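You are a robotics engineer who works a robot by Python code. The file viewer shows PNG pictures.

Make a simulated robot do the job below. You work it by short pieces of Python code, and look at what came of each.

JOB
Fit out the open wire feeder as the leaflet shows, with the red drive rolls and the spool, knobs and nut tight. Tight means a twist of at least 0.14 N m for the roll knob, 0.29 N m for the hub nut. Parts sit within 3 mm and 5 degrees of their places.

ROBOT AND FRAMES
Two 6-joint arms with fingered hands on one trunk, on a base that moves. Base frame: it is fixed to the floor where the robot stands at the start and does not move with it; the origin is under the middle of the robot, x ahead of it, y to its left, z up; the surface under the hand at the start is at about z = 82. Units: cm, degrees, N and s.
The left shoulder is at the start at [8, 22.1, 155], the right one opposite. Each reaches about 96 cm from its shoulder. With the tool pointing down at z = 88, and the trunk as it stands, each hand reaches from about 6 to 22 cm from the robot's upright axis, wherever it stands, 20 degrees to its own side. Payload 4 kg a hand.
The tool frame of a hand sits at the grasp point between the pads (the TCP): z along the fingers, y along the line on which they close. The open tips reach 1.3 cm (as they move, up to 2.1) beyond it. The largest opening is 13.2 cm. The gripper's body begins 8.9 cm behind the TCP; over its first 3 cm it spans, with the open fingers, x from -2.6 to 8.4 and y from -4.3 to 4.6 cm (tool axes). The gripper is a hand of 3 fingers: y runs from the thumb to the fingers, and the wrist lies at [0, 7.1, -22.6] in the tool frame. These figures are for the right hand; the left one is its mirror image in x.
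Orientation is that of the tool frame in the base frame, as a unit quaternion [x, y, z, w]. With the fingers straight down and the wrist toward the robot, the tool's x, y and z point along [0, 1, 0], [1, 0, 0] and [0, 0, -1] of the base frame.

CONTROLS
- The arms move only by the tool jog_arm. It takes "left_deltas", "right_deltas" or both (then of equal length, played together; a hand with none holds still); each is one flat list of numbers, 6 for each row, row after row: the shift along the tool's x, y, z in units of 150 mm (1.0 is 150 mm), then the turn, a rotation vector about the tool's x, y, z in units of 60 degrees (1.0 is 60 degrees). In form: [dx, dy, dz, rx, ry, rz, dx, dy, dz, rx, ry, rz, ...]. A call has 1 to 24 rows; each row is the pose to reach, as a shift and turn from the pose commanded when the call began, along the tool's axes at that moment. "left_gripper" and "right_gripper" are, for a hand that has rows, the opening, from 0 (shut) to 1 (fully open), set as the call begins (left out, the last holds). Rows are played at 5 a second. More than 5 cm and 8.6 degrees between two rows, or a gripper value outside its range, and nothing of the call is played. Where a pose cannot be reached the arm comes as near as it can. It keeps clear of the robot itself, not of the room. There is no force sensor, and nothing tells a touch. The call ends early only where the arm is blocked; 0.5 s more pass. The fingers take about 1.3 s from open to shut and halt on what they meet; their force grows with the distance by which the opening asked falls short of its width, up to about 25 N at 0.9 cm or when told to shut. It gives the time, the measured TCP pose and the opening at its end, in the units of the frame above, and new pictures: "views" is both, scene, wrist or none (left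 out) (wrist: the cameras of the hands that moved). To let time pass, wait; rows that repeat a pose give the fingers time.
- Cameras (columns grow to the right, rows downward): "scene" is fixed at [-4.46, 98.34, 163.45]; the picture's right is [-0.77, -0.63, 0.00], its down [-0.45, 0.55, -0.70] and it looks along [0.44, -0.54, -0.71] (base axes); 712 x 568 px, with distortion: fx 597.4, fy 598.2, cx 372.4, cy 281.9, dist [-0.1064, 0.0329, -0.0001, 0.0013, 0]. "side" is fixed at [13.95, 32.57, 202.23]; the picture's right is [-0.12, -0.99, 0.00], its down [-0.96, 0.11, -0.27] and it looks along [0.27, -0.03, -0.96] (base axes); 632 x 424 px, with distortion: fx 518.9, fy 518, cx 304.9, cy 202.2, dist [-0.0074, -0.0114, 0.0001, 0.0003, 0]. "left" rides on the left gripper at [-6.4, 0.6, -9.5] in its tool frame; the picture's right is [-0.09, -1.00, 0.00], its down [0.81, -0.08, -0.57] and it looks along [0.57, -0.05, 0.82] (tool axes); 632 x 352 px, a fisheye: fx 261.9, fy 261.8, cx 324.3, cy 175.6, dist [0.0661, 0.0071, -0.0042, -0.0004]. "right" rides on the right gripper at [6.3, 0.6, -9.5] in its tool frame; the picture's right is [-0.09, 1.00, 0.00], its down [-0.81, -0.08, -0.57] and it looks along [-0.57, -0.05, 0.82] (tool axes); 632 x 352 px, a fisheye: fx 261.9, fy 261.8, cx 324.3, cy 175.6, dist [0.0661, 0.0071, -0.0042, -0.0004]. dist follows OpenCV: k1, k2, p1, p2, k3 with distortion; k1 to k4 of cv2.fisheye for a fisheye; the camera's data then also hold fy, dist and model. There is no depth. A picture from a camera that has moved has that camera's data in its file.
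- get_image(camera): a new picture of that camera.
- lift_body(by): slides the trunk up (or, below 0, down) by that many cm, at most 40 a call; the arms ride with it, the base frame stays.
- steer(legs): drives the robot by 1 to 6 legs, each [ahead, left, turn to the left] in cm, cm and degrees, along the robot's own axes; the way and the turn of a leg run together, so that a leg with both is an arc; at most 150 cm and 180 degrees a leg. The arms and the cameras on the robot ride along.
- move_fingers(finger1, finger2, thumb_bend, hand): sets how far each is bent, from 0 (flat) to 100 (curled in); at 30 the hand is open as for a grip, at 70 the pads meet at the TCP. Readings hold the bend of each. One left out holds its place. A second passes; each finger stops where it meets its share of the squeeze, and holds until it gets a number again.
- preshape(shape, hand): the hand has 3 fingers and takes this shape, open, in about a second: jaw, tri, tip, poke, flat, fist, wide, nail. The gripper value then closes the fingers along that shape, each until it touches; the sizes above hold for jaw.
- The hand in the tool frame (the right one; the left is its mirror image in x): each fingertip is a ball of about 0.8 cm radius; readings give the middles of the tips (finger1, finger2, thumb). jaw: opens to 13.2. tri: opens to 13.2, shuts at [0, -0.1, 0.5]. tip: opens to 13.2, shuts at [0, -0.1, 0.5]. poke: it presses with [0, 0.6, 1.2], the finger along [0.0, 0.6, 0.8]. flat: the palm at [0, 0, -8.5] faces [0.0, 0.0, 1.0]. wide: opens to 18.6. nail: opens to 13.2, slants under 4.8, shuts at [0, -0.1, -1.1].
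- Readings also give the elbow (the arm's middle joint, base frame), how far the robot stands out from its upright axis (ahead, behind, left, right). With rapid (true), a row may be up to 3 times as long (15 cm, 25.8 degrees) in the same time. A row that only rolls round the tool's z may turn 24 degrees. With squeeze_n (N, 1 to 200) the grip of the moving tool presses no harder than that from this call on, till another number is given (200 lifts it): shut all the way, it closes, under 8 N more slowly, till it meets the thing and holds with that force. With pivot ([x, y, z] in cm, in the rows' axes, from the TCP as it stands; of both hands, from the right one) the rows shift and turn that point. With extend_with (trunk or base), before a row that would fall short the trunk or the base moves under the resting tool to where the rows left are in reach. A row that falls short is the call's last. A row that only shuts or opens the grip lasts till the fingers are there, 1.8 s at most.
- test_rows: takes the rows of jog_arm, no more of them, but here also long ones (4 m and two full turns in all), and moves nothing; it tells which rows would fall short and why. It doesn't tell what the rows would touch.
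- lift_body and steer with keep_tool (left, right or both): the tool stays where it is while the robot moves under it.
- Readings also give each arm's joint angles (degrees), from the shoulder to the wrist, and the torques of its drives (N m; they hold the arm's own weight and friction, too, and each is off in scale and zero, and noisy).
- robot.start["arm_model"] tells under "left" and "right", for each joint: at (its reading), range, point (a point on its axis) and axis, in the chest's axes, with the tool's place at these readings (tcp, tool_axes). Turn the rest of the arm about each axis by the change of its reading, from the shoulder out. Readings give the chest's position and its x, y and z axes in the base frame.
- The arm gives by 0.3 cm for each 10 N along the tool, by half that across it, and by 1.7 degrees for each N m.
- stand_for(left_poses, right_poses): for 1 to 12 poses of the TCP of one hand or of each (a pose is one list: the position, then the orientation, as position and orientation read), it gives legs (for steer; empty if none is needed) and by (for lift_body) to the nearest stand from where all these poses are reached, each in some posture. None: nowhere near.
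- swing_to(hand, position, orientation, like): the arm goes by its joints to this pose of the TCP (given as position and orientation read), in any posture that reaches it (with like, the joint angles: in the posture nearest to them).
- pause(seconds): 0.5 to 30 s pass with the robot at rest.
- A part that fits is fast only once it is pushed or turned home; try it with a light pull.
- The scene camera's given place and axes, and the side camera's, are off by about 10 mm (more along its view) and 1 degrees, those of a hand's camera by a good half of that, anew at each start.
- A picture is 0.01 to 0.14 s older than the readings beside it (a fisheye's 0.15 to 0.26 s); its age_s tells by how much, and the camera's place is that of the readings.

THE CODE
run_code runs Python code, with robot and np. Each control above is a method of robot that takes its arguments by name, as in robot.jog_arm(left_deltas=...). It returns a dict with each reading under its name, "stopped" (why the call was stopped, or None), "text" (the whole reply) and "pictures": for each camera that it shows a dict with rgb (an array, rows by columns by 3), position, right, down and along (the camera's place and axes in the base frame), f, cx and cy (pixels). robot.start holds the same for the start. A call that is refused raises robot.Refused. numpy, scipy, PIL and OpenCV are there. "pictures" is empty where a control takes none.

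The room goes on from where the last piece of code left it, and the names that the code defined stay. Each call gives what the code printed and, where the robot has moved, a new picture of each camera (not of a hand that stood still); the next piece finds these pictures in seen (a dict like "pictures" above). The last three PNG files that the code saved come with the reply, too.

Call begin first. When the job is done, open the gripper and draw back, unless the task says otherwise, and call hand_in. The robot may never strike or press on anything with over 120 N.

Request:
begin()

```text
The code runs in /workdir/runs/start0.
t: 0.0
left_position: [72.89, 22.15, 108.22]
left_orientation: [0.685, 0.685, 0.175, 0.175]
left_gripper_width: 13.22
left_shape: jaw
left_bend: [30.0, 30.0, 30.0]
left_fingertips: [[-1.21, 7.42, 0.47], [1.15, 7.44, 0.56], [0.02, -7.48, 0.4]]
left_joint angles: [0.0, 37.1, 0.0, 66.6, 0.0, -114.8, 0.0]
left_joint torques: [2.35, 19.78, -3.03, 7.72, -0.09, 0.1, -0.31]
left_elbow: [33.27, 22.19, 127.19]
right_position: [67.75, -9.37, 108.1]
right_orientation: [0.707, 0.707, -0.002, -0.001]
right_gripper_width: 13.19
right_shape: jaw
right_bend: [30.0, 30.0, 30.0]
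right_fingertips: [[1.17, 7.41, 0.51], [-1.28, 7.38, 0.57], [0.01, -7.46, 0.4]]
right_joint angles: [-10.8, 70.0, 0.0, 0.6, 7.3, -110.0, 10.9]
right_joint torques: [-0.72, 24.83, 0.29, 5.46, 0.17, -0.21, 0.13]
right_elbow: [44.1, -15.23, 145.97]
trunk travel left (down, up): [-80.3, 3.7]
robot x, y, heading: [-0.04, 0.19, 0.0]
stands out: [80.9, 29.0, 29.3, 30.4]
chest position: [0.81, 0.02, 155.09]
chest axes: [[1.0, 0.0, -0.004], [0.0, 1.0, -0.0004], [0.004, 0.0004, 1.0]]
at 0 s; pictures: scene, right, left, side
```

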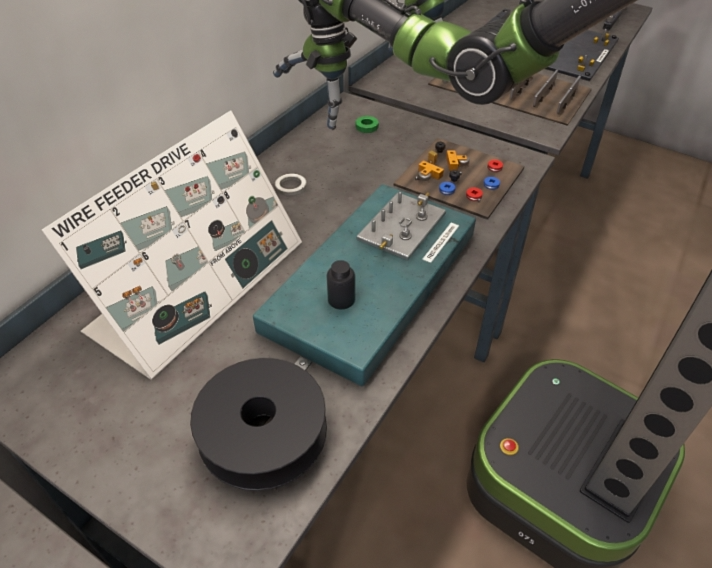

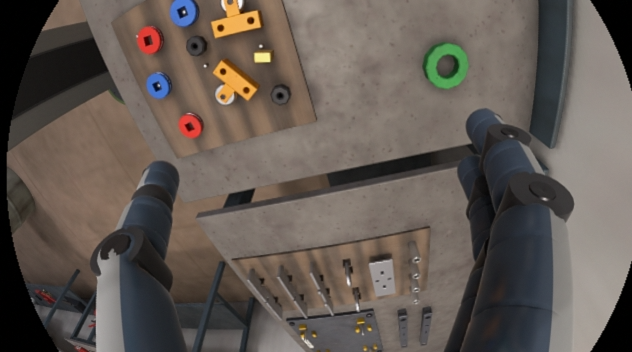

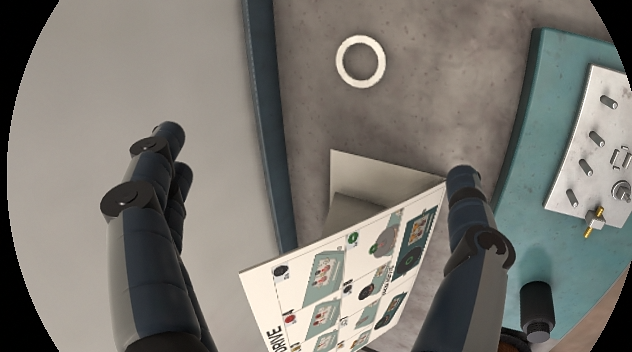

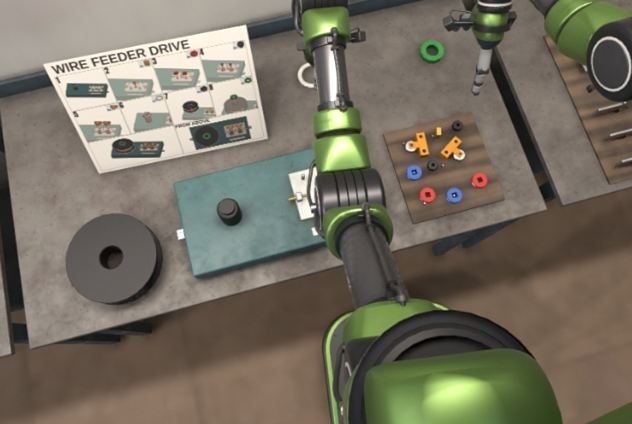

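```python
import numpy as np, cv2, json
from PIL import Image
s=robot.start
print([k for k in s])
print(s['arm_model'])
for k,p in s['pictures'].items():
    print(k,{a:b for a,b in p.items() if a!='rgb'})
def save(rgb,name,box=None,z=1):
    im=Image.fromarray(np.asarray(rgb).astype(np.uint8))
    if box: im=im.crop(box)
    if z!=1: im=im.resize((int(im.width*z),int(im.height*z)),Image.LANCZOS)
    im.save(name)
save(s['pictures']['scene']['rgb'],'a.png',(30,100,320,390),4)
save(s['pictures']['side']['rgb'],'b.png',(30,15,280,180),5)
save(s['pictures']['scene']['rgb'],'c.png',(330,110,550,290),5)
import time
```

```text
['stopped', 'text', 't', 'left_position', 'left_orientation', 'left_gripper_width', 'left_shape', 'left_bend', 'left_fingertips', 'left_joint angles', 'left_joint torques', 'left_elbow', 'right_position', 'right_orientation', 'right_gripper_width', 'right_shape', 'right_bend', 'right_fingertips', 'right_joint angles', 'right_joint torques', 'right_elbow', 'trunk travel left (down, up)', 'robot x, y, heading', 'stands out', 'chest position', 'chest axes', 'pictures', 'arm_model']
{'left': {'at': [0.0, 37.05, 0.0, 66.61, 0.0, -114.84, 0.0], 'range': [[-107.0, 107.0], [-66.0, 124.0], [0.0, 0.0], [2.0, 147.0], [-164.0, 164.0], [-115.0, 115.0], [-172.0, 172.0]], 'point': [[7.34, 22.02, 10.41], [7.38, 22.02, 0.05], [14.19, 22.02, -8.9], [33.11, 22.03, -27.49], [44.65, 22.03, -28.54], [67.23, 22.03, -22.96], [65.89, 22.03, -29.83]], 'axis': [[-0.004, -0.0004, 1.0], [0.0, -1.0, -0.0004], [0.0, 0.0, 0.0], [0.0, -1.0, -0.0004], [-0.9708, 0.0001, -0.24], [0.0, -1.0, -0.0005], [0.19, -0.0004, 0.9818]], 'slides': [False, False, False, False, False, False, False], 'tcp': [72.0, 22.04, -46.12], 'tool_axes': [[0.0, 1.0, 0.0004], [0.8742, -0.0002, 0.4855], [0.4855, 0.0004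, -0.8742]]}, 'right': {'at': [-10.82, 70.03, 0.0, 0.62, 7.35, -110.04, 10.87], 'range': [[-107.0, 107.0], [-66.0, 124.0], [0.0, 0.0], [2.0, 147.0], [-164.0, 164.0], [-115.0, 115.0], [-172.0, 172.0]], 'point': [[7.34, -22.15, 10.4], [7.38, -22.15, 0.04], [17.78, -20.16, -3.76], [43.31, -15.28, -9.06], [52.24, -13.57, -16.23], [73.83, -9.45, -23.84], [69.35, -9.45, -29.22]], 'axis': [[0.004, 0.0004, -1.0], [0.1878, -0.9822, 0.0004], [0.0, 0.0, 0.0], [0.1878, -0.9822, 0.0004], [0.9281, 0.1773, -0.3275], [0.1451, -0.9821, -0.1204], [-0.6403, -0.0004, -0.7682]], 'slides': [False, False, False, False, False, False, False], 'tcp': [66.83, -9.46, -46.43], 'tool_axes': [[-0.0002, 1.0, -0.0003], [1.0, 0.0002, 0.0033], [0.0033, -0.0003, -1.0]]}}
scene {'position': array([ -4.46,  98.34, 163.45]), 'right': array([-0.7744, -0.6326,  0.    ]), 'down': array([-0.4505,  0.5515, -0.7021]), 'along': array([ 0.4441, -0.5437, -0.7121]), 'f': 597.4, 'cx': 372.4, 'cy': 281.9, 'fy': 598.2, 'dist': array([-1.064e-01,  3.290e-02, -1.000e-04,  1.300e-03,  0.000e+00]), 'model': 'radial', 'age_s': 0.091}
right {'position': array([ 68.31,  -3.12, 117.46]), 'right': array([ 0.9957, -0.0929, -0.0048]), 'down': array([-0.0732, -0.8143,  0.5758]), 'along': array([-0.0574, -0.5729, -0.8177]), 'f': 261.9, 'cx': 324.3, 'cy': 175.6, 'fy': 261.8, 'dist': array([ 0.0661,  0.0071, -0.0042, -0.0004]), 'model': 'fisheye', 'age_s': 0.222}
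left {'position': array([ 68.83,  15.93, 116.92]), 'right': array([-0.8742, -0.0929, -0.4765]), 'down': array([-0.3426,  0.8136,  0.4697]), 'along': array([ 0.344 ,  0.5739, -0.7432]), 'f': 261.9, 'cx': 324.3, 'cy': 175.6, 'fy': 261.8, 'dist': array([ 0.0661,  0.0071, -0.0042, -0.0004]), 'model': 'fisheye', 'age_s': 0.187}
side {'position': array([ 13.95,  32.57, 202.23]), 'right': array([-0.1164, -0.9932,  0.    ]), 'down': array([-0.9568,  0.1121, -0.2684]), 'along': array([ 0.2666, -0.0312, -0.9633]), 'f': 518.9, 'cx': 304.9, 'cy': 202.2, 'fy': 518.0, 'dist': array([-0.0074, -0.0114,  0.0001,  0.0003,  0.    ]), 'model': 'radial', 'age_s': 0.073}
at 0 s; pictures: a.png, b.png, c.png
```

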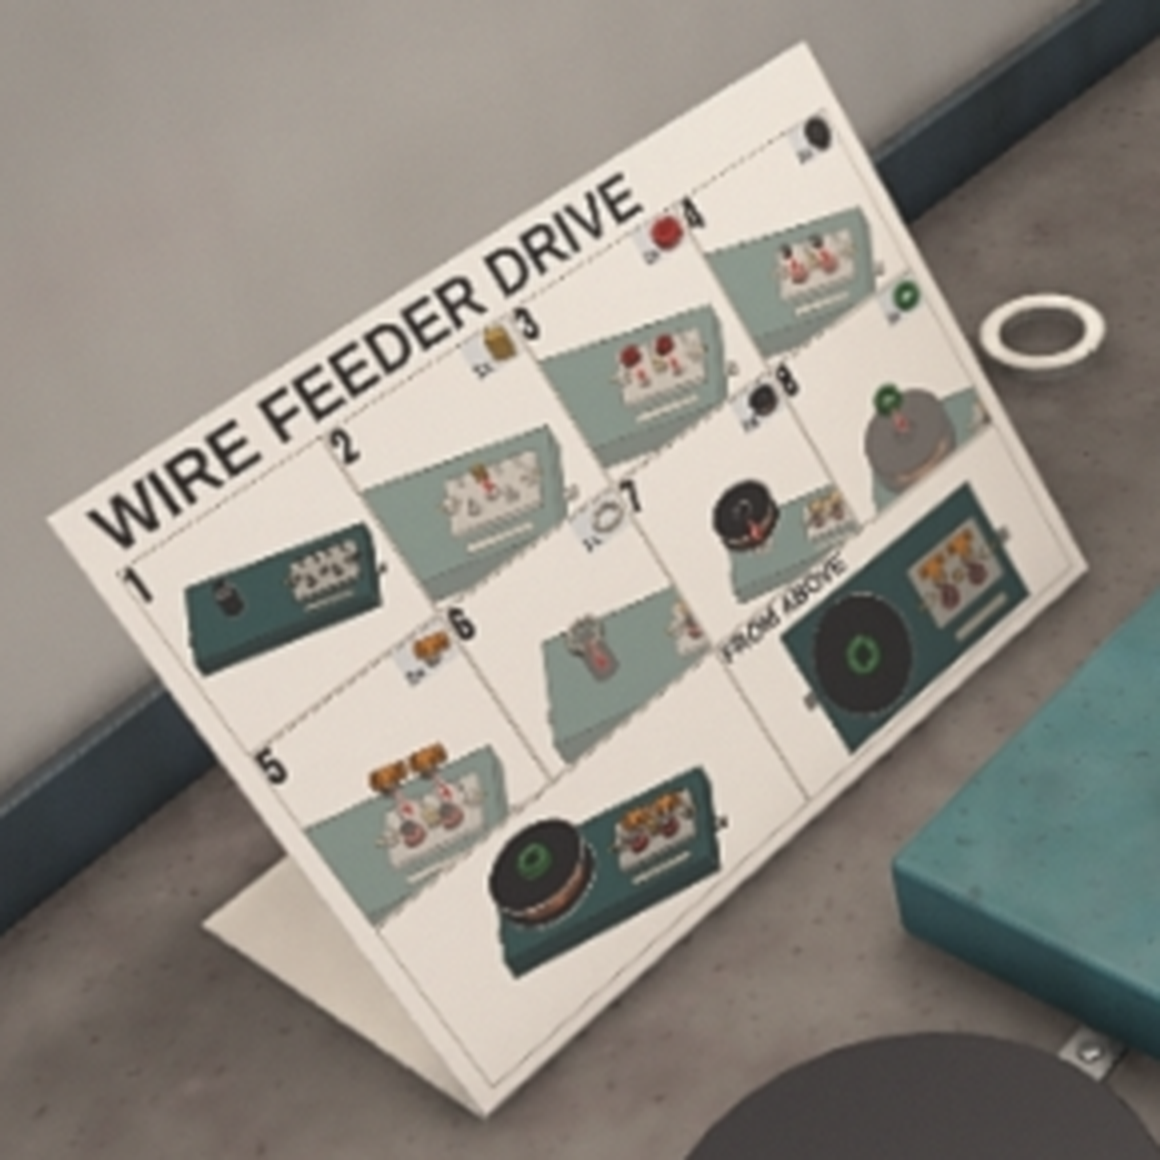

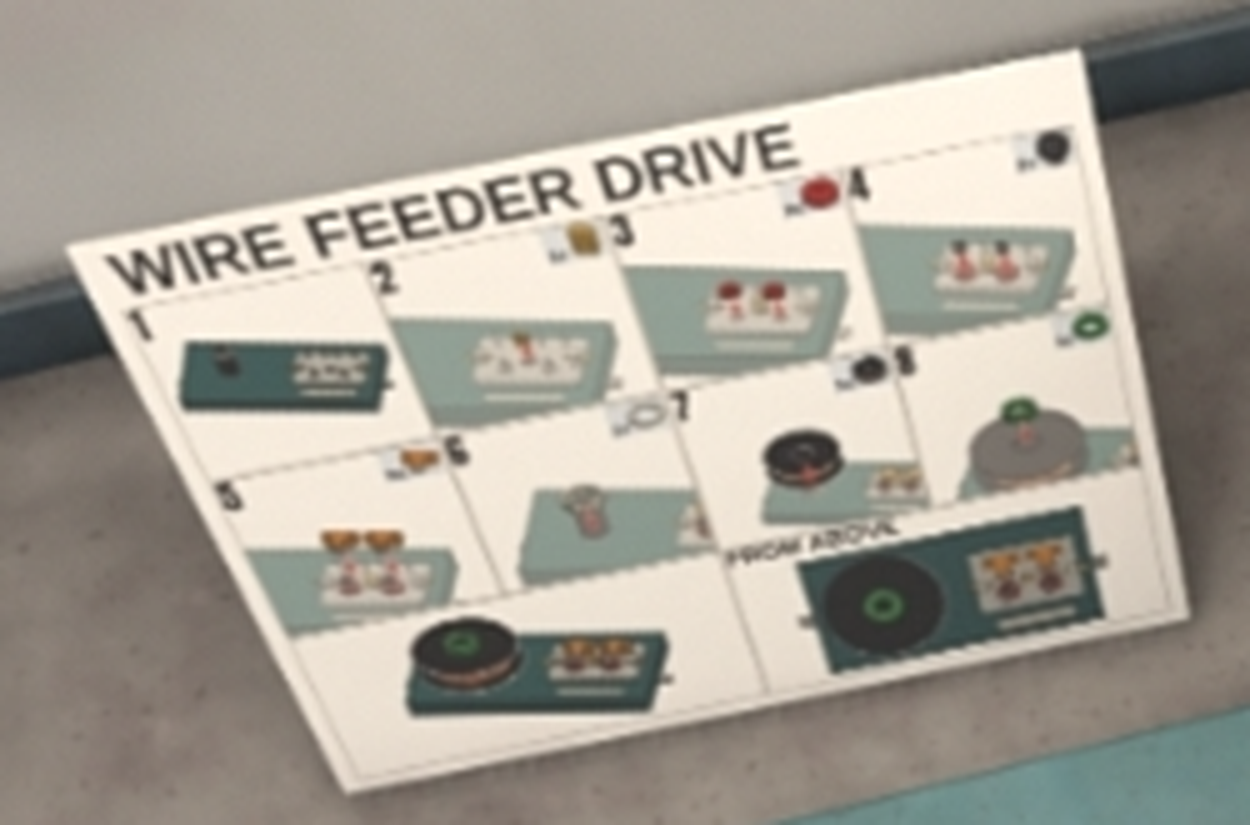

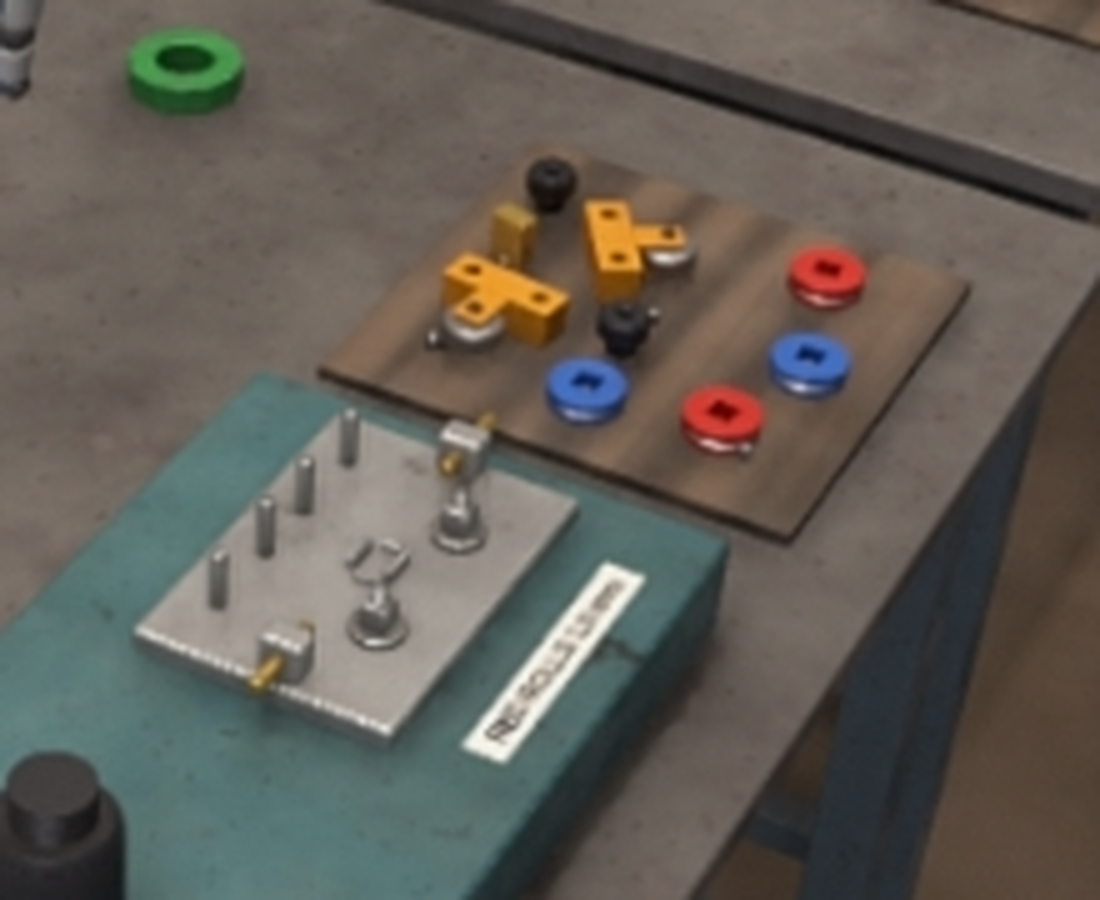

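```python
lib = r'''
import numpy as np, cv2, pickle, time
from PIL import Image, ImageDraw
from scipy.spatial.transform import Rotation as Rot
from scipy.optimize import least_squares
np.set_printoptions(precision=2,suppress=True,linewidth=160)
def save(rgb,name,box=None,z=1,grid=0):
    im=Image.fromarray(np.asarray(rgb).astype(np.uint8))
    if box is None: box=(0,0,im.width,im.height)
    box=tuple(int(round(b)) for b in box)
    im=im.crop(box)
    if z!=1: im=im.resize((int(im.width*z),int(im.height*z)),Image.BICUBIC)
    if grid:
        d=ImageDraw.Draw(im)
        for x in range((box[0]//grid+1)*grid,box[2],grid):
            X=(x-box[0]+0.5)*z; d.line([(X,0),(X,8)],fill=(255,255,0)); d.text((X+2,8),str(x),fill=(255,255,0))
            for y in range((box[1]//grid+1)*grid,box[3],grid):
                Y=(y-box[1]+0.5)*z; d.ellipse([X-1,Y-1,X+1,Y+1],fill=(0,255,255))
        for y in range((box[1]//grid+1)*grid,box[3],grid):
            Y=(y-box[1]+0.5)*z; d.line([(0,Y),(8,Y)],fill=(255,255,0)); d.text((10,Y-5),str(y),fill=(255,255,0))
    if name: im.save(name)
    return im
def Kof(p): return np.array([[p['f'],0,p['cx']],[0,p['fy'],p['cy']],[0,0,1.]])
def Rof(p):
    M=np.array([p['right'],p['down'],p['along']]).T
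    u,_,vt=np.linalg.svd(M); return u@vt
def proj(p,X):
    X=np.atleast_2d(np.asarray(X,float)); c=(X-p['position'])@Rof(p)
    if p['model']=='fisheye':
        r=np.hypot(c[:,0],c[:,1])+1e-12; th=np.arctan2(r,c[:,2]); k=p['dist']
        td=th*(1+k[0]*th**2+k[1]*th**4+k[2]*th**6+k[3]*th**8)
        return np.c_[p['f']*td*c[:,0]/r+p['cx'],p['fy']*td*c[:,1]/r+p['cy']]
    return cv2.projectPoints(c,np.zeros(3),np.zeros(3),Kof(p),np.array(p['dist'],float))[0][:,0]
def rays(p,uv):
    uv=np.atleast_2d(np.asarray(uv,float))
    if p['model']=='fisheye':
        x=(uv[:,0]-p['cx'])/p['f']; y=(uv[:,1]-p['cy'])/p['fy']; td=np.hypot(x,y)+1e-12; th=td.copy(); k=p['dist']
        for i in range(12):
            th=th-(th*(1+k[0]*th**2+k[1]*th**4+k[2]*th**6+k[3]*th**8)-td)/(1+3*k[0]*th**2+5*k[1]*th**4+7*k[2]*th**6+9*k[3]*th**8)
        d=np.c_[np.sin(th)*x/td,np.sin(th)*y/td,np.cos(th)]
    else:
        n=cv2.undistortPoints(uv[:,None],Kof(p),np.array(p['dist'],float))[:,0]; d=np.c_[n,np.ones(len(n))]; d/=np.linalg.norm(d,axis=1)[:,None]
    return d@Rof(p).T
def onz(p,uv,z):
    d=rays(p,uv); return p['position']+d*((z-p['position'][2])/d[:,2])[:,None]
def tri(obs):
    A=np.zeros((3,3)); b=np.zeros(3)
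    for p,uv in obs:
        d=rays(p,uv)[0]; M=np.eye(3)-np.outer(d,d); A+=M; b+=M@p['position']
    X=np.linalg.solve(A,b); return X,np.array([np.linalg.norm(proj(p,X)[0]-uv) for p,uv in obs])
def rect(p,c,ex,ey,w,h,res):
    # picture of the plane through c with right ex, down ey; w,h cm; res px/cm
    u=(np.arange(int(w*res))+.5)/res-w/2; v=(np.arange(int(h*res))+.5)/res-h/2
    U,V=np.meshgrid(u,v); X=np.asarray(c,float)+U[...,None]*np.asarray(ex,float)+V[...,None]*np.asarray(ey,float)
    m=proj(p,X.reshape(-1,3)).reshape(U.shape+(2,)).astype(np.float32)
    return cv2.remap(np.asarray(p['rgb']),m[...,0],m[...,1],cv2.INTER_CUBIC)
def top(p,c,w,h,res,grid=1,name=None):
    # top view: up=+x, left=+y
    im=Image.fromarray(rect(p,c,[0,-1,0],[-1,0,0],w,h,res)); d=ImageDraw.Draw(im)
    if grid:
        ys=np.arange(np.ceil((c[1]-w/2)/grid)*grid,c[1]+w/2,grid); xs=np.arange(np.ceil((c[0]-h/2)/grid)*grid,c[0]+h/2,grid)
        for y in ys:
            U=(c[1]+w/2-y)*res; d.text((U+2,2),'%g'%y,fill=(255,255,0))
            for x in xs:
                V=(c[0]+h/2-x)*res; d.ellipse([U-1.5,V-1.5,U+.5,V+.5],fill=(0,255,255))
        for x in xs: d.text((2,(c[0]+h/2-x)*res-5),'%g'%x,fill=(255,255,0))
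    if name: im.save(name)
    return im
def hcat(ims,name=None):
    o=Image.new('RGB',(sum(i.width for i in ims),max(i.height for i in ims))); x=0
    for i in ims: o.paste(i,(x,0)); x+=i.width
    if name: o.save(name)
    return o
def vcat(ims,name=None):
    o=Image.new('RGB',(max(i.width for i in ims),sum(i.height for i in ims))); x=0
    for i in ims: o.paste(i,(0,x)); x+=i.height
    if name: o.save(name)
    return o
'''
open('lib1.py','w').write(lib); exec(lib)
P0=robot.start['pictures']
sc,sd=P0['scene'],P0['side']
for n,a,b in [('nut',(367,122),(432,50)),('hub',(341,267),(228,207)),('spool',(258,411),(111,257)),('red1',(495,165),(480,180)),('red2',(474,193),(427,195)),('knob',(440,146),(457,125)),('leafTL',(42,229),(44,64)),('leafTR',(231,110),(246,25)),('leafBL',(151,379),(99,173)),('leafBR',(301,242),(268,138)),('fdr',(253,317),(174,183)),('fdr2',(361,374),(191,273))]:
    print(n,*tri([(sc,a),(sd,b)]))
print(onz(sc,[(291,183)],82.3))
top(sd,[55,35,82],130,80,9,5,'a.png');top(sc,[55,35,82],130,80,9,5,'b.png')
print(robot.start['text'])
```

```text
nut [85.19 -9.43 81.33] [0.79 0.8 ]
hub [45.   45.8  93.88] [1.27 0.98]
spool [37.73 72.62 89.67] [0.64 0.42]
red1 [ 48.74 -14.69  80.7 ] [2.27 2.24]
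red2 [46.19 -0.8  81.52] [2.19 2.04]
knob [ 63.23 -11.62  81.71] [1.25 1.23]
leafTL [ 74.94  78.7  108.35] [2.   1.52]
leafTR [ 79.98  37.22 107.34] [0.66 0.6 ]
leafBL [60.12 77.55 82.76] [0.38 0.26]
leafBR [65.3  35.99 81.33] [1.03 0.85]
fdr [54.4  58.85 86.  ] [0.27 0.2 ]
fdr2 [32.6  56.08 85.7 ] [0.99 0.7 ]
[[80.74 23.56 82.3 ]]
t: 0.0
left_position: [72.89, 22.15, 108.22]
left_orientation: [0.685, 0.685, 0.175, 0.175]
left_gripper_width: 13.22
left_shape: jaw
left_bend: [30.0, 30.0, 30.0]
left_fingertips: [[-1.21, 7.42, 0.47], [1.15, 7.44, 0.56], [0.02, -7.48, 0.4]]
left_joint angles: [0.0, 37.1, 0.0, 66.6, 0.0, -114.8, 0.0]
left_joint torques: [2.35, 19.78, -3.03, 7.72, -0.09, 0.1, -0.31]
left_elbow: [33.27, 22.19, 127.19]
right_position: [67.75, -9.37, 108.1]
right_orientation: [0.707, 0.707, -0.002, -0.001]
right_gripper_width: 13.19
right_shape: jaw
right_bend: [30.0, 30.0, 30.0]
right_fingertips: [[1.17, 7.41, 0.51], [-1.28, 7.38, 0.57], [0.01, -7.46, 0.4]]
right_joint angles: [-10.8, 70.0, 0.0, 0.6, 7.3, -110.0, 10.9]
right_joint torques: [-0.72, 24.83, 0.29, 5.46, 0.17, -0.21, 0.13]
right_elbow: [44.1, -15.23, 145.97]
trunk travel left (down, up): [-80.3, 3.7]
robot x, y, heading: [-0.04, 0.19, 0.0]
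stands out: [80.9, 29.0, 29.3, 30.4]
chest position: [0.81, 0.02, 155.09]
chest axes: [[1.0, 0.0, -0.004], [0.0, 1.0, -0.0004], [0.004, 0.0004, 1.0]]
at 0 s; pictures: a.png, b.png
```

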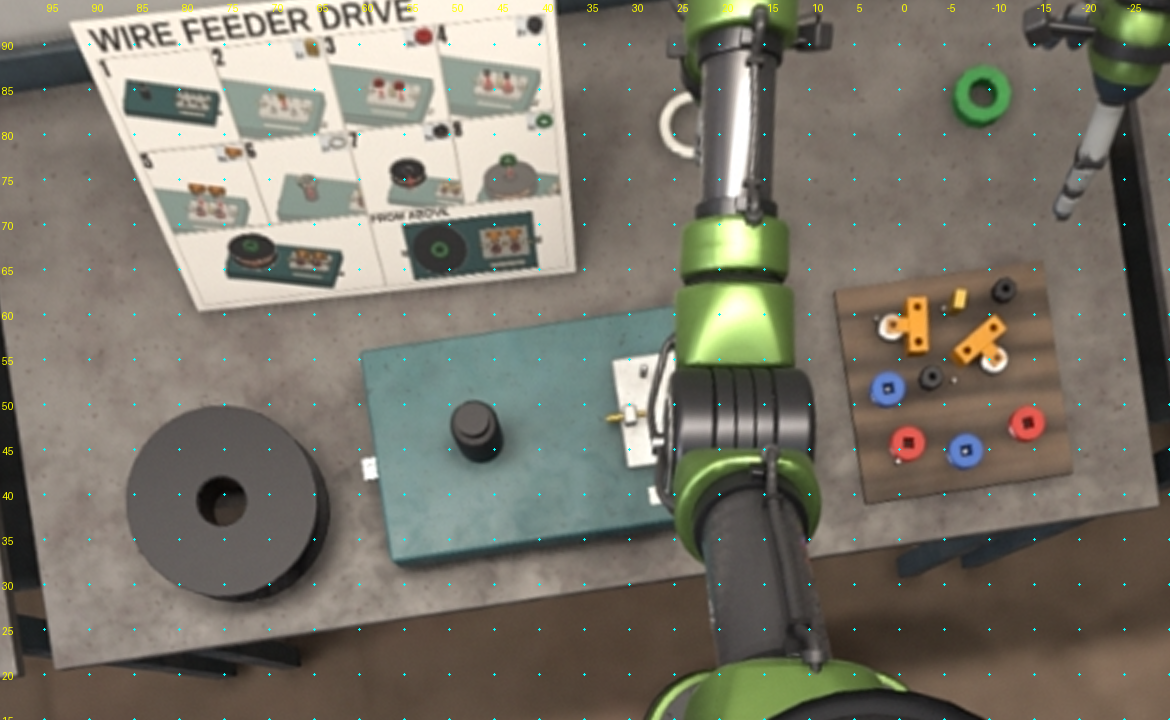

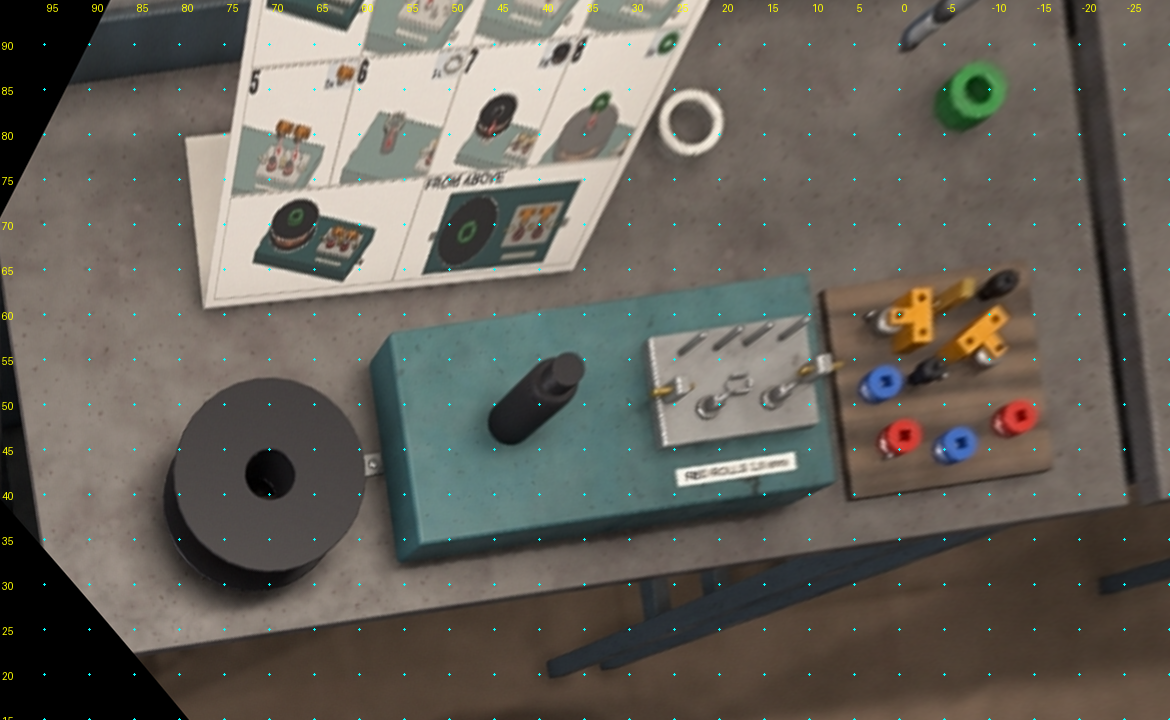

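```python
lib = r'''
AM=robot.start['arm_model']
def fk(h,q,full=False):
    m=AM[h]; R=np.eye(3); t=np.zeros(3); pts=[]
    for i in range(7):
        a=np.array(m['axis'][i]); p=np.array(m['point'][i]); pts.append(R@p+t)
        if not a.any(): continue
        a=a/np.linalg.norm(a); Ri=Rot.from_rotvec(a*np.radians(q[i]-m['at'][i])).as_matrix()
        t=t+R@(p-Ri@p); R=R@Ri
    T=np.array(m['tool_axes']).T; u,_,vt=np.linalg.svd(T); T=u@vt
    if full: return R@np.array(m['tcp'])+t,R@T,np.array(pts)
    return R@np.array(m['tcp'])+t,R@T
IDX=[0,1,3,4,5,6]
def chest(st): return np.array(st['chest position']),np.array(st['chest axes']).T
def ik(h,p,R,q0,ch,lim=True):
    pc=ch[1].T@(np.asarray(p)-ch[0]); Rc=ch[1].T@R
    rg=np.array(AM[h]['range'])[IDX]
    def f(x):
        q=np.zeros(7); q[IDX]=x; a,b=fk(h,q)
        return np.r_[a-pc,20*Rot.from_matrix(b@Rc.T).as_rotvec()]
    x0=np.clip(np.array(q0,float)[IDX],rg[:,0]+.1,rg[:,1]-.1)
    r=least_squares(f,x0,bounds=(rg[:,0],rg[:,1]),max_nfev=40,xtol=1e-5,ftol=1e-5)
    q=np.zeros(7); q[IDX]=r.x
    return q,np.linalg.norm(r.fun)
def Rdown(yaw,tilt=0,roll=0):
    # yaw 0: tool y along +x (fingers far, thumb near); yaw: about base z; tilt about tool x; roll about tool y
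    return Rot.from_euler('z',yaw,degrees=True).as_matrix()@np.array([[0,1,0],[1,0,0],[0,0,-1.]]).T@Rot.from_euler('XY',[tilt,roll],degrees=True).as_matrix()
def ikall(h,p,R,ch):
    out=[]
    for q0 in ([0,30,0,70,0,-60,0],[0,30,0,70,0,-60,150],[0,30,0,70,0,-60,-150],[0,30,0,70,150,60,0],[0,30,0,70,-150,60,0]):
        q,e=ik(h,p,R,q0,ch)
        if e<0.05 and not any(np.abs(q-o).max()<2 for o in out): out.append(q)
    return out
'''
open('lib2.py','w').write(lib); exec(lib)
S=robot.start
ch=chest(S)
for h in ('left','right'):
    a,b=fk(h,S[h+'_joint angles']); print(ch[0]+ch[1]@a,S[h+'_position'])
for dz in (0,-15):
  c2=(ch[0]+[0,0,dz],ch[1])
  for h,p in (('right',[55,-5,84]),('right',[47,20,90]),('left',[47,20,90]),('left',[45,46,95])):
    print(dz,h,p)
    for yaw in range(-180,180,30):
        print('  ',yaw,[np.round(q).astype(int).tolist() for q in ikall(h,p,Rdown(yaw),c2)])
```

```text
[ 72.68  22.04 108.73] [72.89, 22.15, 108.22]
[ 67.44  -9.51 108.35] [67.75, -9.37, 108.1]
0 right [55, -5, 84]
   -180 [[-23, 12, 0, 63, -23, -40, -143], [-23, 12, 0, 63, 157, 40, 37]]
   -150 [[-18, 11, 0, 64, 13, -36, 161]]
   -120 [[-14, 14, 0, 60, 37, -50, 116], [-14, 14, 0, 60, -143, 50, -64]]
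   -90 [[-12, 21, 0, 50, 43, -68, 86], [-12, 21, 0, 50, -137, 68, -94]]
   -60 [[-12, 31, 0, 34, 38, -81, 60], [-12, 31, 0, 34, -142, 81, -120]]
   -30 []
   0 []
   30 []
   60 []
   90 [[-27, 35, 0, 25, -35, -83, -51], [-27, 35, 0, 25, 145, 83, 129]]
   120 [[-28, 24, 0, 46, -42, -73, -78], [-28, 24, 0, 46, 138, 73, 102]]
   150 [[-27, 16, 0, 57, -40, -56, -105], [-27, 16, 0, 57, 140, 56, 75]]
0 right [47, 20, 90]
   -180 [[-53, 26, 0, 52, -37, -58, -112], [-53, 26, 0, 52, 143, 58, 68]]
   -150 [[-50, 22, 0, 59, -18, -44, -151], [-50, 22, 0, 59, 162, 44, 29]]
   -120 [[-46, 21, 0, 60, 14, -43, 159]]
   -90 [[-42, 25, 0, 54, 35, -55, 118], [-42, 25, 0, 54, -145, 55, -62]]
   -60 [[-40, 34, 0, 40, 42, -71, 87], [-40, 34, 0, 40, -138, 71, -93]]
   -30 []
   0 []
   30 []
   60 []
   90 []
   120 []
   150 [[-54, 35, 0, 37, -42, -73, -82], [-54, 35, 0, 37, 138, 73, 98]]
0 left [47, 20, 90]
   -180 []
   -150 [[-10, -7, 0, 95, -29, -59, -132], [-10, -7, 0, 95, 151, 59, 48]]
   -120 [[-13, -3, 0, 91, -39, -78, -102], [-13, -3, 0, 91, 141, 78, 78]]
   -90 [[-13, 3, 0, 84, -39, -96, -78], [-13, 3, 0, 84, 141, 96, 102]]
   -60 [[-11, 8, 0, 78, -32, -112, -54], [-11, 8, 0, 78, 148, 112, 126]]
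   -30 []
   0 []
   30 []
   60 [[6, 7, 0, 79, 34, -109, 59], [6, 7, 0, 79, -146, 109, -121]]
   90 [[7, 2, 0, 86, 40, -93, 83], [7, 2, 0, 86, -140, 93, -97]]
   120 [[7, -4, 0, 92, 38, -74, 107], [7, -4, 0, 92, -142, 74, -73]]
   150 [[3, -8, 0, 96, 25, -56, 139], [3, -8, 0, 96, -155, 56, -41]]
0 left [45, 46, 95]
   -180 [[39, 0, 0, 96, 26, -66, 137], [39, 0, 0, 96, -154, 66, -43]]
   -150 []
   -120 [[28, -1, 0, 97, -22, -63, -144], [28, -1, 0, 97, 158, 63, 36]]
   -90 [[25, 4, 0, 92, -37, -79, -113], [25, 3, 0, 92, 143, 79, 67]]
   -60 [[24, 9, 0, 85, -40, -97, -88], [24, 9, 0, 85, 140, 97, 92]]
   -30 [[25, 15, 0, 78, -35, -114, -64], [25, 15, 0, 78, 145, 114, 116]]
   0 []
   30 []
   60 []
   90 []
   120 [[42, 10, 0, 84, 40, -101, 83], [42, 10, 0, 84, -140, 101, -97]]
   150 [[42, 5, 0, 91, 38, -83, 108], [42, 5, 0, 91, -142, 83, -72]]
-15 right [55, -5, 84]
   -180 [[-23, 8, 0, 93, -16, -65, -155], [-23, 8, 0, 93, 164, 65, 25]]
   -150 [[-18, 7, 0, 94, 8, -62, 167]]
   -120 [[-14, 10, 0, 91, 29, -73, 133], [-14, 10, 0, 91, -151, 73, -47]]
   -90 [[-12, 15, 0, 84, 39, -89, 105], [-12, 15, 0, 84, -141, 89, -75]]
   -60 [[-12, 21, 0, 75, 40, -106, 80], [-12, 21, 0, 75, -140, 106, -100]]
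   -30 []
   0 []
   30 []
   60 []
   90 [[-27, 23, 0, 72, -38, -111, -72], [-27, 23, 0, 72, 142, 111, 108]]
   120 [[-28, 17, 0, 81, -40, -95, -97], [-28, 17, 0, 81, 140, 95, 83]]
   150 [[-27, 12, 0, 89, -33, -78, -123], [-27, 12, 0, 89, 147, 78, 57]]
-15 right [47, 20, 90]
   -180 [[-53, 24, 0, 81, -31, -80, -128], [-53, 24, 0, 81, 149, 80, 52]]
   -150 [[-50, 21, 0, 86, -13, -69, -160]]
   -120 [[-46, 20, 0, 87, 10, -68, 165]]
   -90 [[-42, 23, 0, 82, 29, -78, 133], [-42, 23, 0, 82, -151, 78, -47]]
   -60 [[-40, 29, 0, 73, 39, -93, 106], [-40, 29, 0, 73, -141, 93, -74]]
   -30 [[-41, 35, 0, 62, 40, -108, 80], [-41, 35, 0, 62, -140, 108, -100]]
   0 []
   30 []
   60 []
   90 []
   120 [[-54, 37, 0, 60, -39, -110, -76], [-54, 37, 0, 60, 141, 110, 104]]
   150 [[-54, 30, 0, 72, -40, -95, -102], [-54, 30, 0, 72, 140, 95, 78]]
-15 left [47, 20, 90]
   -180 []
   -150 [[-10, -5, 0, 119, -25, -81, -144], [-10, -5, 0, 119, 155, 81, 36]]
   -120 [[-13, -1, 0, 114, -38, -97, -118], [-13, -1, 0, 114, 142, 97, 62]]
   -90 []
   -60 []
   -30 []
   0 []
   30 []
   60 []
   90 [[7, 4, 0, 109, 43, -112, 100], [7, 4, 0, 109, -137, 112, -80]]
   120 [[7, -2, 0, 115, 36, -94, 122], [7, -2, 0, 115, -144, 94, -58]]
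   150 [[3, -6, 0, 120, 21, -79, 150], [3, -6, 0, 120, -159, 79, -30]]
-15 left [45, 46, 95]
   -180 [[39, 5, 0, 116, 24, -88, 148], [39, 5, 0, 116, -156, 88, -32]]
   -150 []
   -120 [[28, 4, 0, 117, -20, -86, -153], [28, 4, 0, 117, 160, 86, 27]]
   -90 [[25, 8, 0, 112, -36, -99, -127], [25, 8, 0, 112, 144, 99, 53]]
   -60 []
   -30 []
   0 []
   30 []
   60 []
   90 []
   120 []
   150 [[42, 9, 0, 111, 39, -102, 123], [42, 9, 0, 111, -141, 102, -57]]
at 0 s; pictures: none, as the robot has not moved
```

```python
lib = r'''
def upd(r):
    global S
    S=dict(S); S.update({k:v for k,v in r.items() if k!='pictures'}); return r
def pose(h,st=None):
    st=st or S
    return np.array(st[h+'_position'],float),Rot.from_quat(st[h+'_orientation']).as_matrix()
def ypr(R):
    # inverse of Rdown
    B=np.array([[0,1,0],[1,0,0],[0,0,-1.]]).T
    e=Rot.from_matrix(B.T@R).as_euler('ZXY',degrees=True); return np.array([-e[0],e[1],e[2]])
def show(h):
    p,R=pose(h); c=CMD[h]
    print(h,'t%.1f'%S['t'],'p',p,'ypr',ypr(R),'w',S[h+'_gripper_width'],'| meas-cmd',p-c[0],np.degrees(Rot.from_matrix(R@c[1].T).as_rotvec()),'q',S[h+'_joint angles'])
def interp(p0,R0,wps,step,ang):
    out=[]
    for p,R in wps:
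        p=np.asarray(p,float); rv=Rot.from_matrix(R0.T@R).as_rotvec()
        n=max(1,int(np.ceil(max(np.linalg.norm(p-p0)/step,np.degrees(np.linalg.norm(rv))/ang)-1e-6)))
        for i in range(1,n+1): out.append((p0+(p-p0)*i/n,R0@Rot.from_rotvec(rv*i/n).as_matrix()))
        p0,R0=p,R
    return out
def rows_of(c,ps):
    o=[]
    for p,R in ps: o+=list(c[1].T@(p-c[0])/15)+list(np.degrees(Rot.from_matrix(c[1].T@R).as_rotvec())/60)
    return [float(x) for x in o]
def check(h,ps,verbose=True):
    q=np.array(S[h+'_joint angles']); ch=chest(S); ok=True
    for i,(p,R) in enumerate(ps):
        q2,e=ik(h,p,R,q,ch)
        if e>0.3 or np.abs(q2-q).max()>45:
            if verbose: print('IK trouble row',i,'of',len(ps),p,ypr(R),q2,'err %.2f'%e)
            return False
        q=q2
    return True
def move(h,wps,grip=None,step=3.,ang=7.,chk=True,quiet=False,**kw):
    ps=interp(*CMD[h],wps,step,ang)
    if chk and not check(h,ps): raise RuntimeError('ik')
    while ps:
        part,ps=ps[:24],ps[24:]
        a={h+'_deltas':rows_of(CMD[h],part)}
        if grip is not None: a[h+'_gripper']=float(grip); grip=None
        r=upd(robot.jog_arm(**a,**kw)); CMD[h]=part[-1]
        if r['stopped']:
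            print('STOPPED',r['stopped']); print(r['text'][:600]); CMD[h]=pose(h); show(h); raise RuntimeError('stopped')
    if not quiet: show(h)
    return r
def go(h,p=None,R=None,**kw):
    p=CMD[h][0] if p is None else np.array(p,float); R=CMD[h][1] if R is None else R
    return move(h,[(p,R)],**kw)
def rel(h,d,**kw): return go(h,CMD[h][0]+np.array(d,float),**kw)
def sync(h): CMD[h]=pose(h)
def snap(cam,tag=None):
    r=robot.get_image(camera=cam); p=dict(r['pictures'][cam])
    if 't' in r: upd(r)
    if cam in('left','right'): p['tcp']=pose(cam); p['q']=S[cam+'_joint angles']; p['tips']=S[cam+'_fingertips']
    p['cam']=cam
    if tag: PIC[tag]=p
    return p
'''
open('lib3.py','w').write(lib); exec(lib)
PIC={}; CMD={h:pose(h) for h in('left','right')}
r=robot.get_image(camera='left'); print(r.keys(), r['text'])
Rv=Rdown(-83,0,25); print(Rv[:,2])
if Rv[0,2]<0: Rv=Rdown(-83,0,-25)
print(Rv)
R1=Rot.from_euler('y',-25,degrees=True).as_matrix()
wps=[([62,22,114],CMD['left'][1]),([56,30,114],R1@Rdown(-45)),([55,42,110],Rv)]
print(check('left',interp(*CMD['left'],wps,3,7)))
move('left',wps)
```

```text
dict_keys(['stopped', 'text', 'taken', 'pictures']) taken
[ 0.42  0.05 -0.91]
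[[ 0.9   0.12  0.42]
 [ 0.11 -0.99  0.05]
 [ 0.42  0.   -0.91]]
IK trouble row 0 of 18 [ 70.71  22.12 109.38] [  0.   -28.66   0.  ] [   0.08   32.82    0.     73.5    -0.02 -115.     -0.09] err 1.30
False
IK trouble row 0 of 18 [ 70.71  22.12 109.38] [  0.   -28.66   0.  ] [   0.08   32.82    0.     73.5    -0.02 -115.     -0.09] err 1.30
Traceback (most recent call last):
  File "code4", line 71, in <module>
    move('left',wps)
    ~~~~^^^^^^^^^^^^
RuntimeError: ik
at 0 s; pictures: none, as the robot has not moved
```

```python
R1=Rot.from_euler('y',-40,degrees=True).as_matrix()
wps=[([73,22,113],R1@Rdown(-10)),([62,26,115],R1@Rdown(-50)),([55,40,112],Rv),([52,52,107],Rv)]
print(check('left',interp(*CMD['left'],wps,3,7)))
move('left',wps)
p=snap('left','leaf0'); print({a:b for a,b in p.items() if a!='rgb'})
save(p['rgb'][::-1,::-1],'a.png',z=2)
```

```text
True
left t5.4 p [ 51.73  52.14 107.21] ypr [-82.99  -0.16  25.22] w 13.22 | meas-cmd [-0.27  0.14  0.21] [-0.13 -0.24  0.01] q [32.1, 6.2, 0.0, 106.4, -27.2, -75.0, -107.6]
{'position': array([ 42.02,  50.44, 113.09]), 'right': array([-0.2 ,  0.98, -0.04]), 'down': array([0.48, 0.14, 0.87]), 'along': array([ 0.85,  0.16, -0.5 ]), 'f': 261.9, 'cx': 324.3, 'cy': 175.6, 'fy': 261.8, 'dist': array([ 0.07,  0.01, -0.  , -0.  ]), 'model': 'fisheye', 'age_s': 0.206, 'tcp': (array([ 51.73,  52.14, 107.21]), array([[ 0.9 ,  0.12,  0.42],
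       [ 0.11, -0.99,  0.05],
       [ 0.43,  0.  , -0.9 ]])), 'q': [32.1, 6.2, 0.0, 106.4, -27.2, -75.0, -107.6], 'tips': [[-1.21, 7.42, 0.47], [1.15, 7.44, 0.56], [0.02, -7.48, 0.4]], 'cam': 'left'}
at 5 s; pictures: scene, left, side, a.png
```

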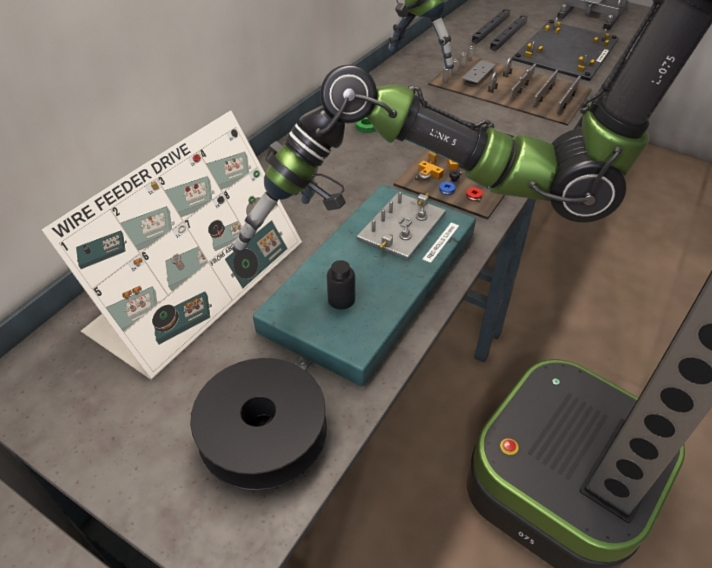

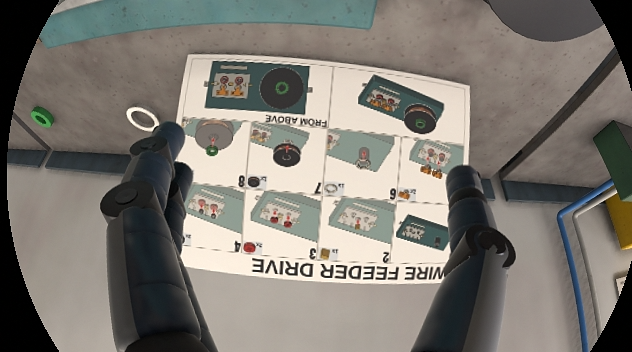

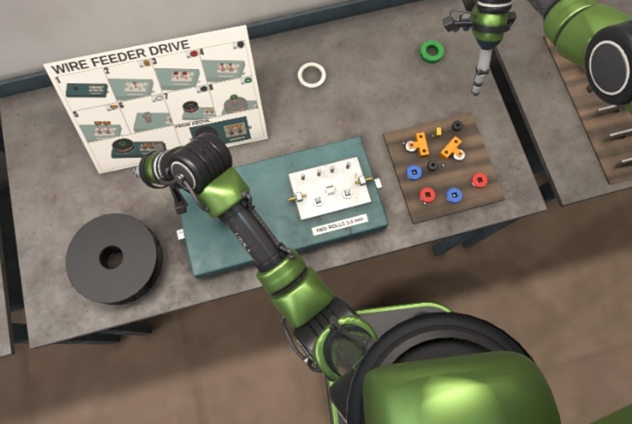

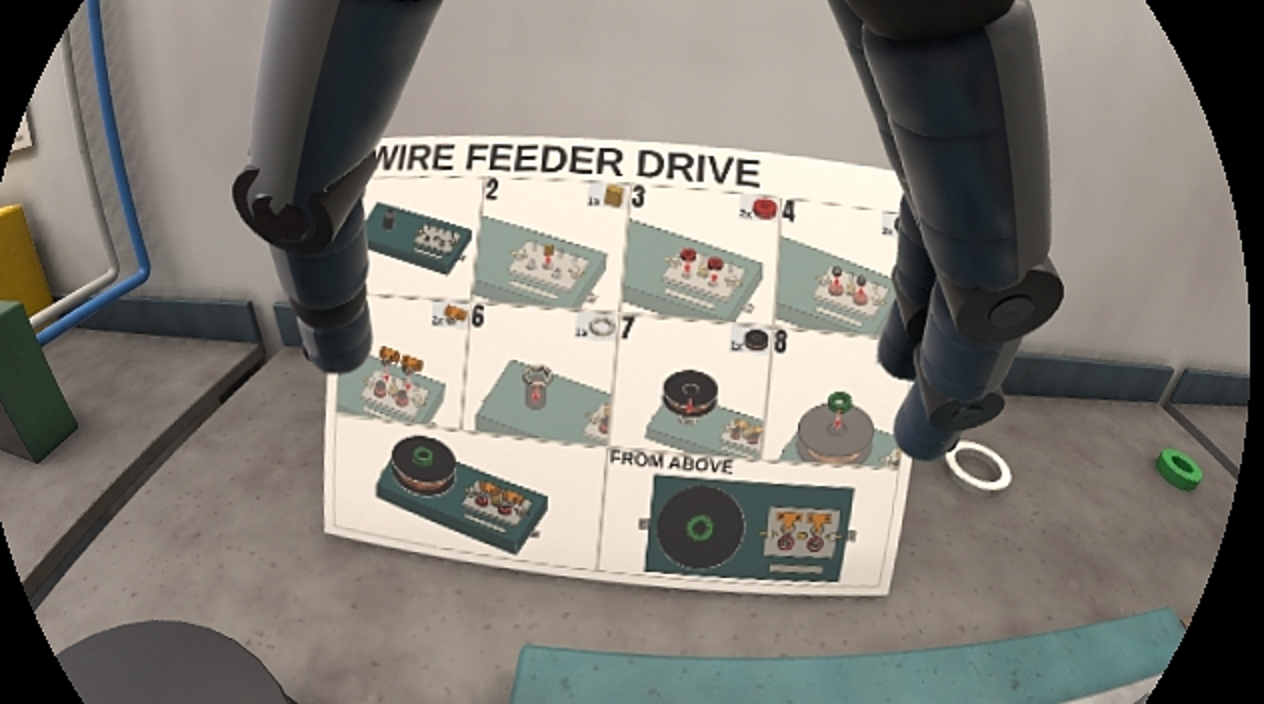

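```python
p=PIC['leaf0']
def fl(u,v): return (631.5-u/2,351.5-v/2)
BL,e=tri([(sc,(151,379)),(sd,(99,173)),(p,fl(324,532))]);print(BL,e)
BR,e=tri([(sc,(301,242)),(sd,(268,138)),(p,fl(888,596))]);print(BR,e)
TL=np.array([74.94,78.7,108.35]);TR=np.array([79.98,37.22,107.34])
ex=(TR+BR-TL-BL);W=np.linalg.norm(ex)/2;ex/=2*W; ey=(BL+BR-TL-TR);H=np.linalg.norm(ey)/2;ey/=2*H
nl=-np.cross(ex,ey); C=(TL+TR+BL+BR)/4; print(ex,ey,nl,W,H,C)
def leaf(u,v,tag,w=16,h=11,d=6.0):
    c=C+ex*u+ey*v
    sync('left'); go('left',c+nl*d,Rv)
    robot.pause(seconds=0.5)
    p=snap('left',tag)
    return Image.fromarray(rect(p,c,ex,ey,w,h,60))
a=leaf(-4,-6.5,'l1'); a.save('a.png')
b=leaf(8,-6.5,'l2',w=20); b.save('b.png')
c=leaf(-13,1.5,'l3'); c.save('c.png')
```

```text
[61.25 77.36 81.37] [1.3  3.85 5.17]
[64.74 35.61 82.67] [5.64 1.25 9.87]
[ 0.1  -0.99  0.  ] [-0.49 -0.05 -0.87] [-0.87 -0.09  0.49] 41.83332831270543 29.633590474305887 [70.23 57.22 94.93]
left t7.4 p [ 67.9   60.71 103.5 ] ypr [-82.96  -0.02  24.76] w 13.22 | meas-cmd [ 0.11 -0.29 -0.03] [-0.05  0.24  0.04] q [30.6, 35.3, 0.0, 57.1, -32.8, -58.3, -95.5]
left t9.3 p [ 69.01  48.71 103.27] ypr [-82.99   0.33  25.03] w 13.22 | meas-cmd [-0.   -0.36 -0.3 ] [0.33 0.01 0.01] q [19.4, 27.7, 0.0, 69.4, -37.2, -68.5, -88.1]
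left t12.0 p [63.15 69.95 96.44] ypr [-83.15  -0.34  24.96] w 13.22 | meas-cmd [ 0.18  0.39 -0.09] [-0.34 -0.   -0.15] q [40.8, 46.4, 0.0, 24.7, -37.3, -34.9, -90.5]
at 13 s; pictures: scene, left, side, a.png, b.png, c.png
```

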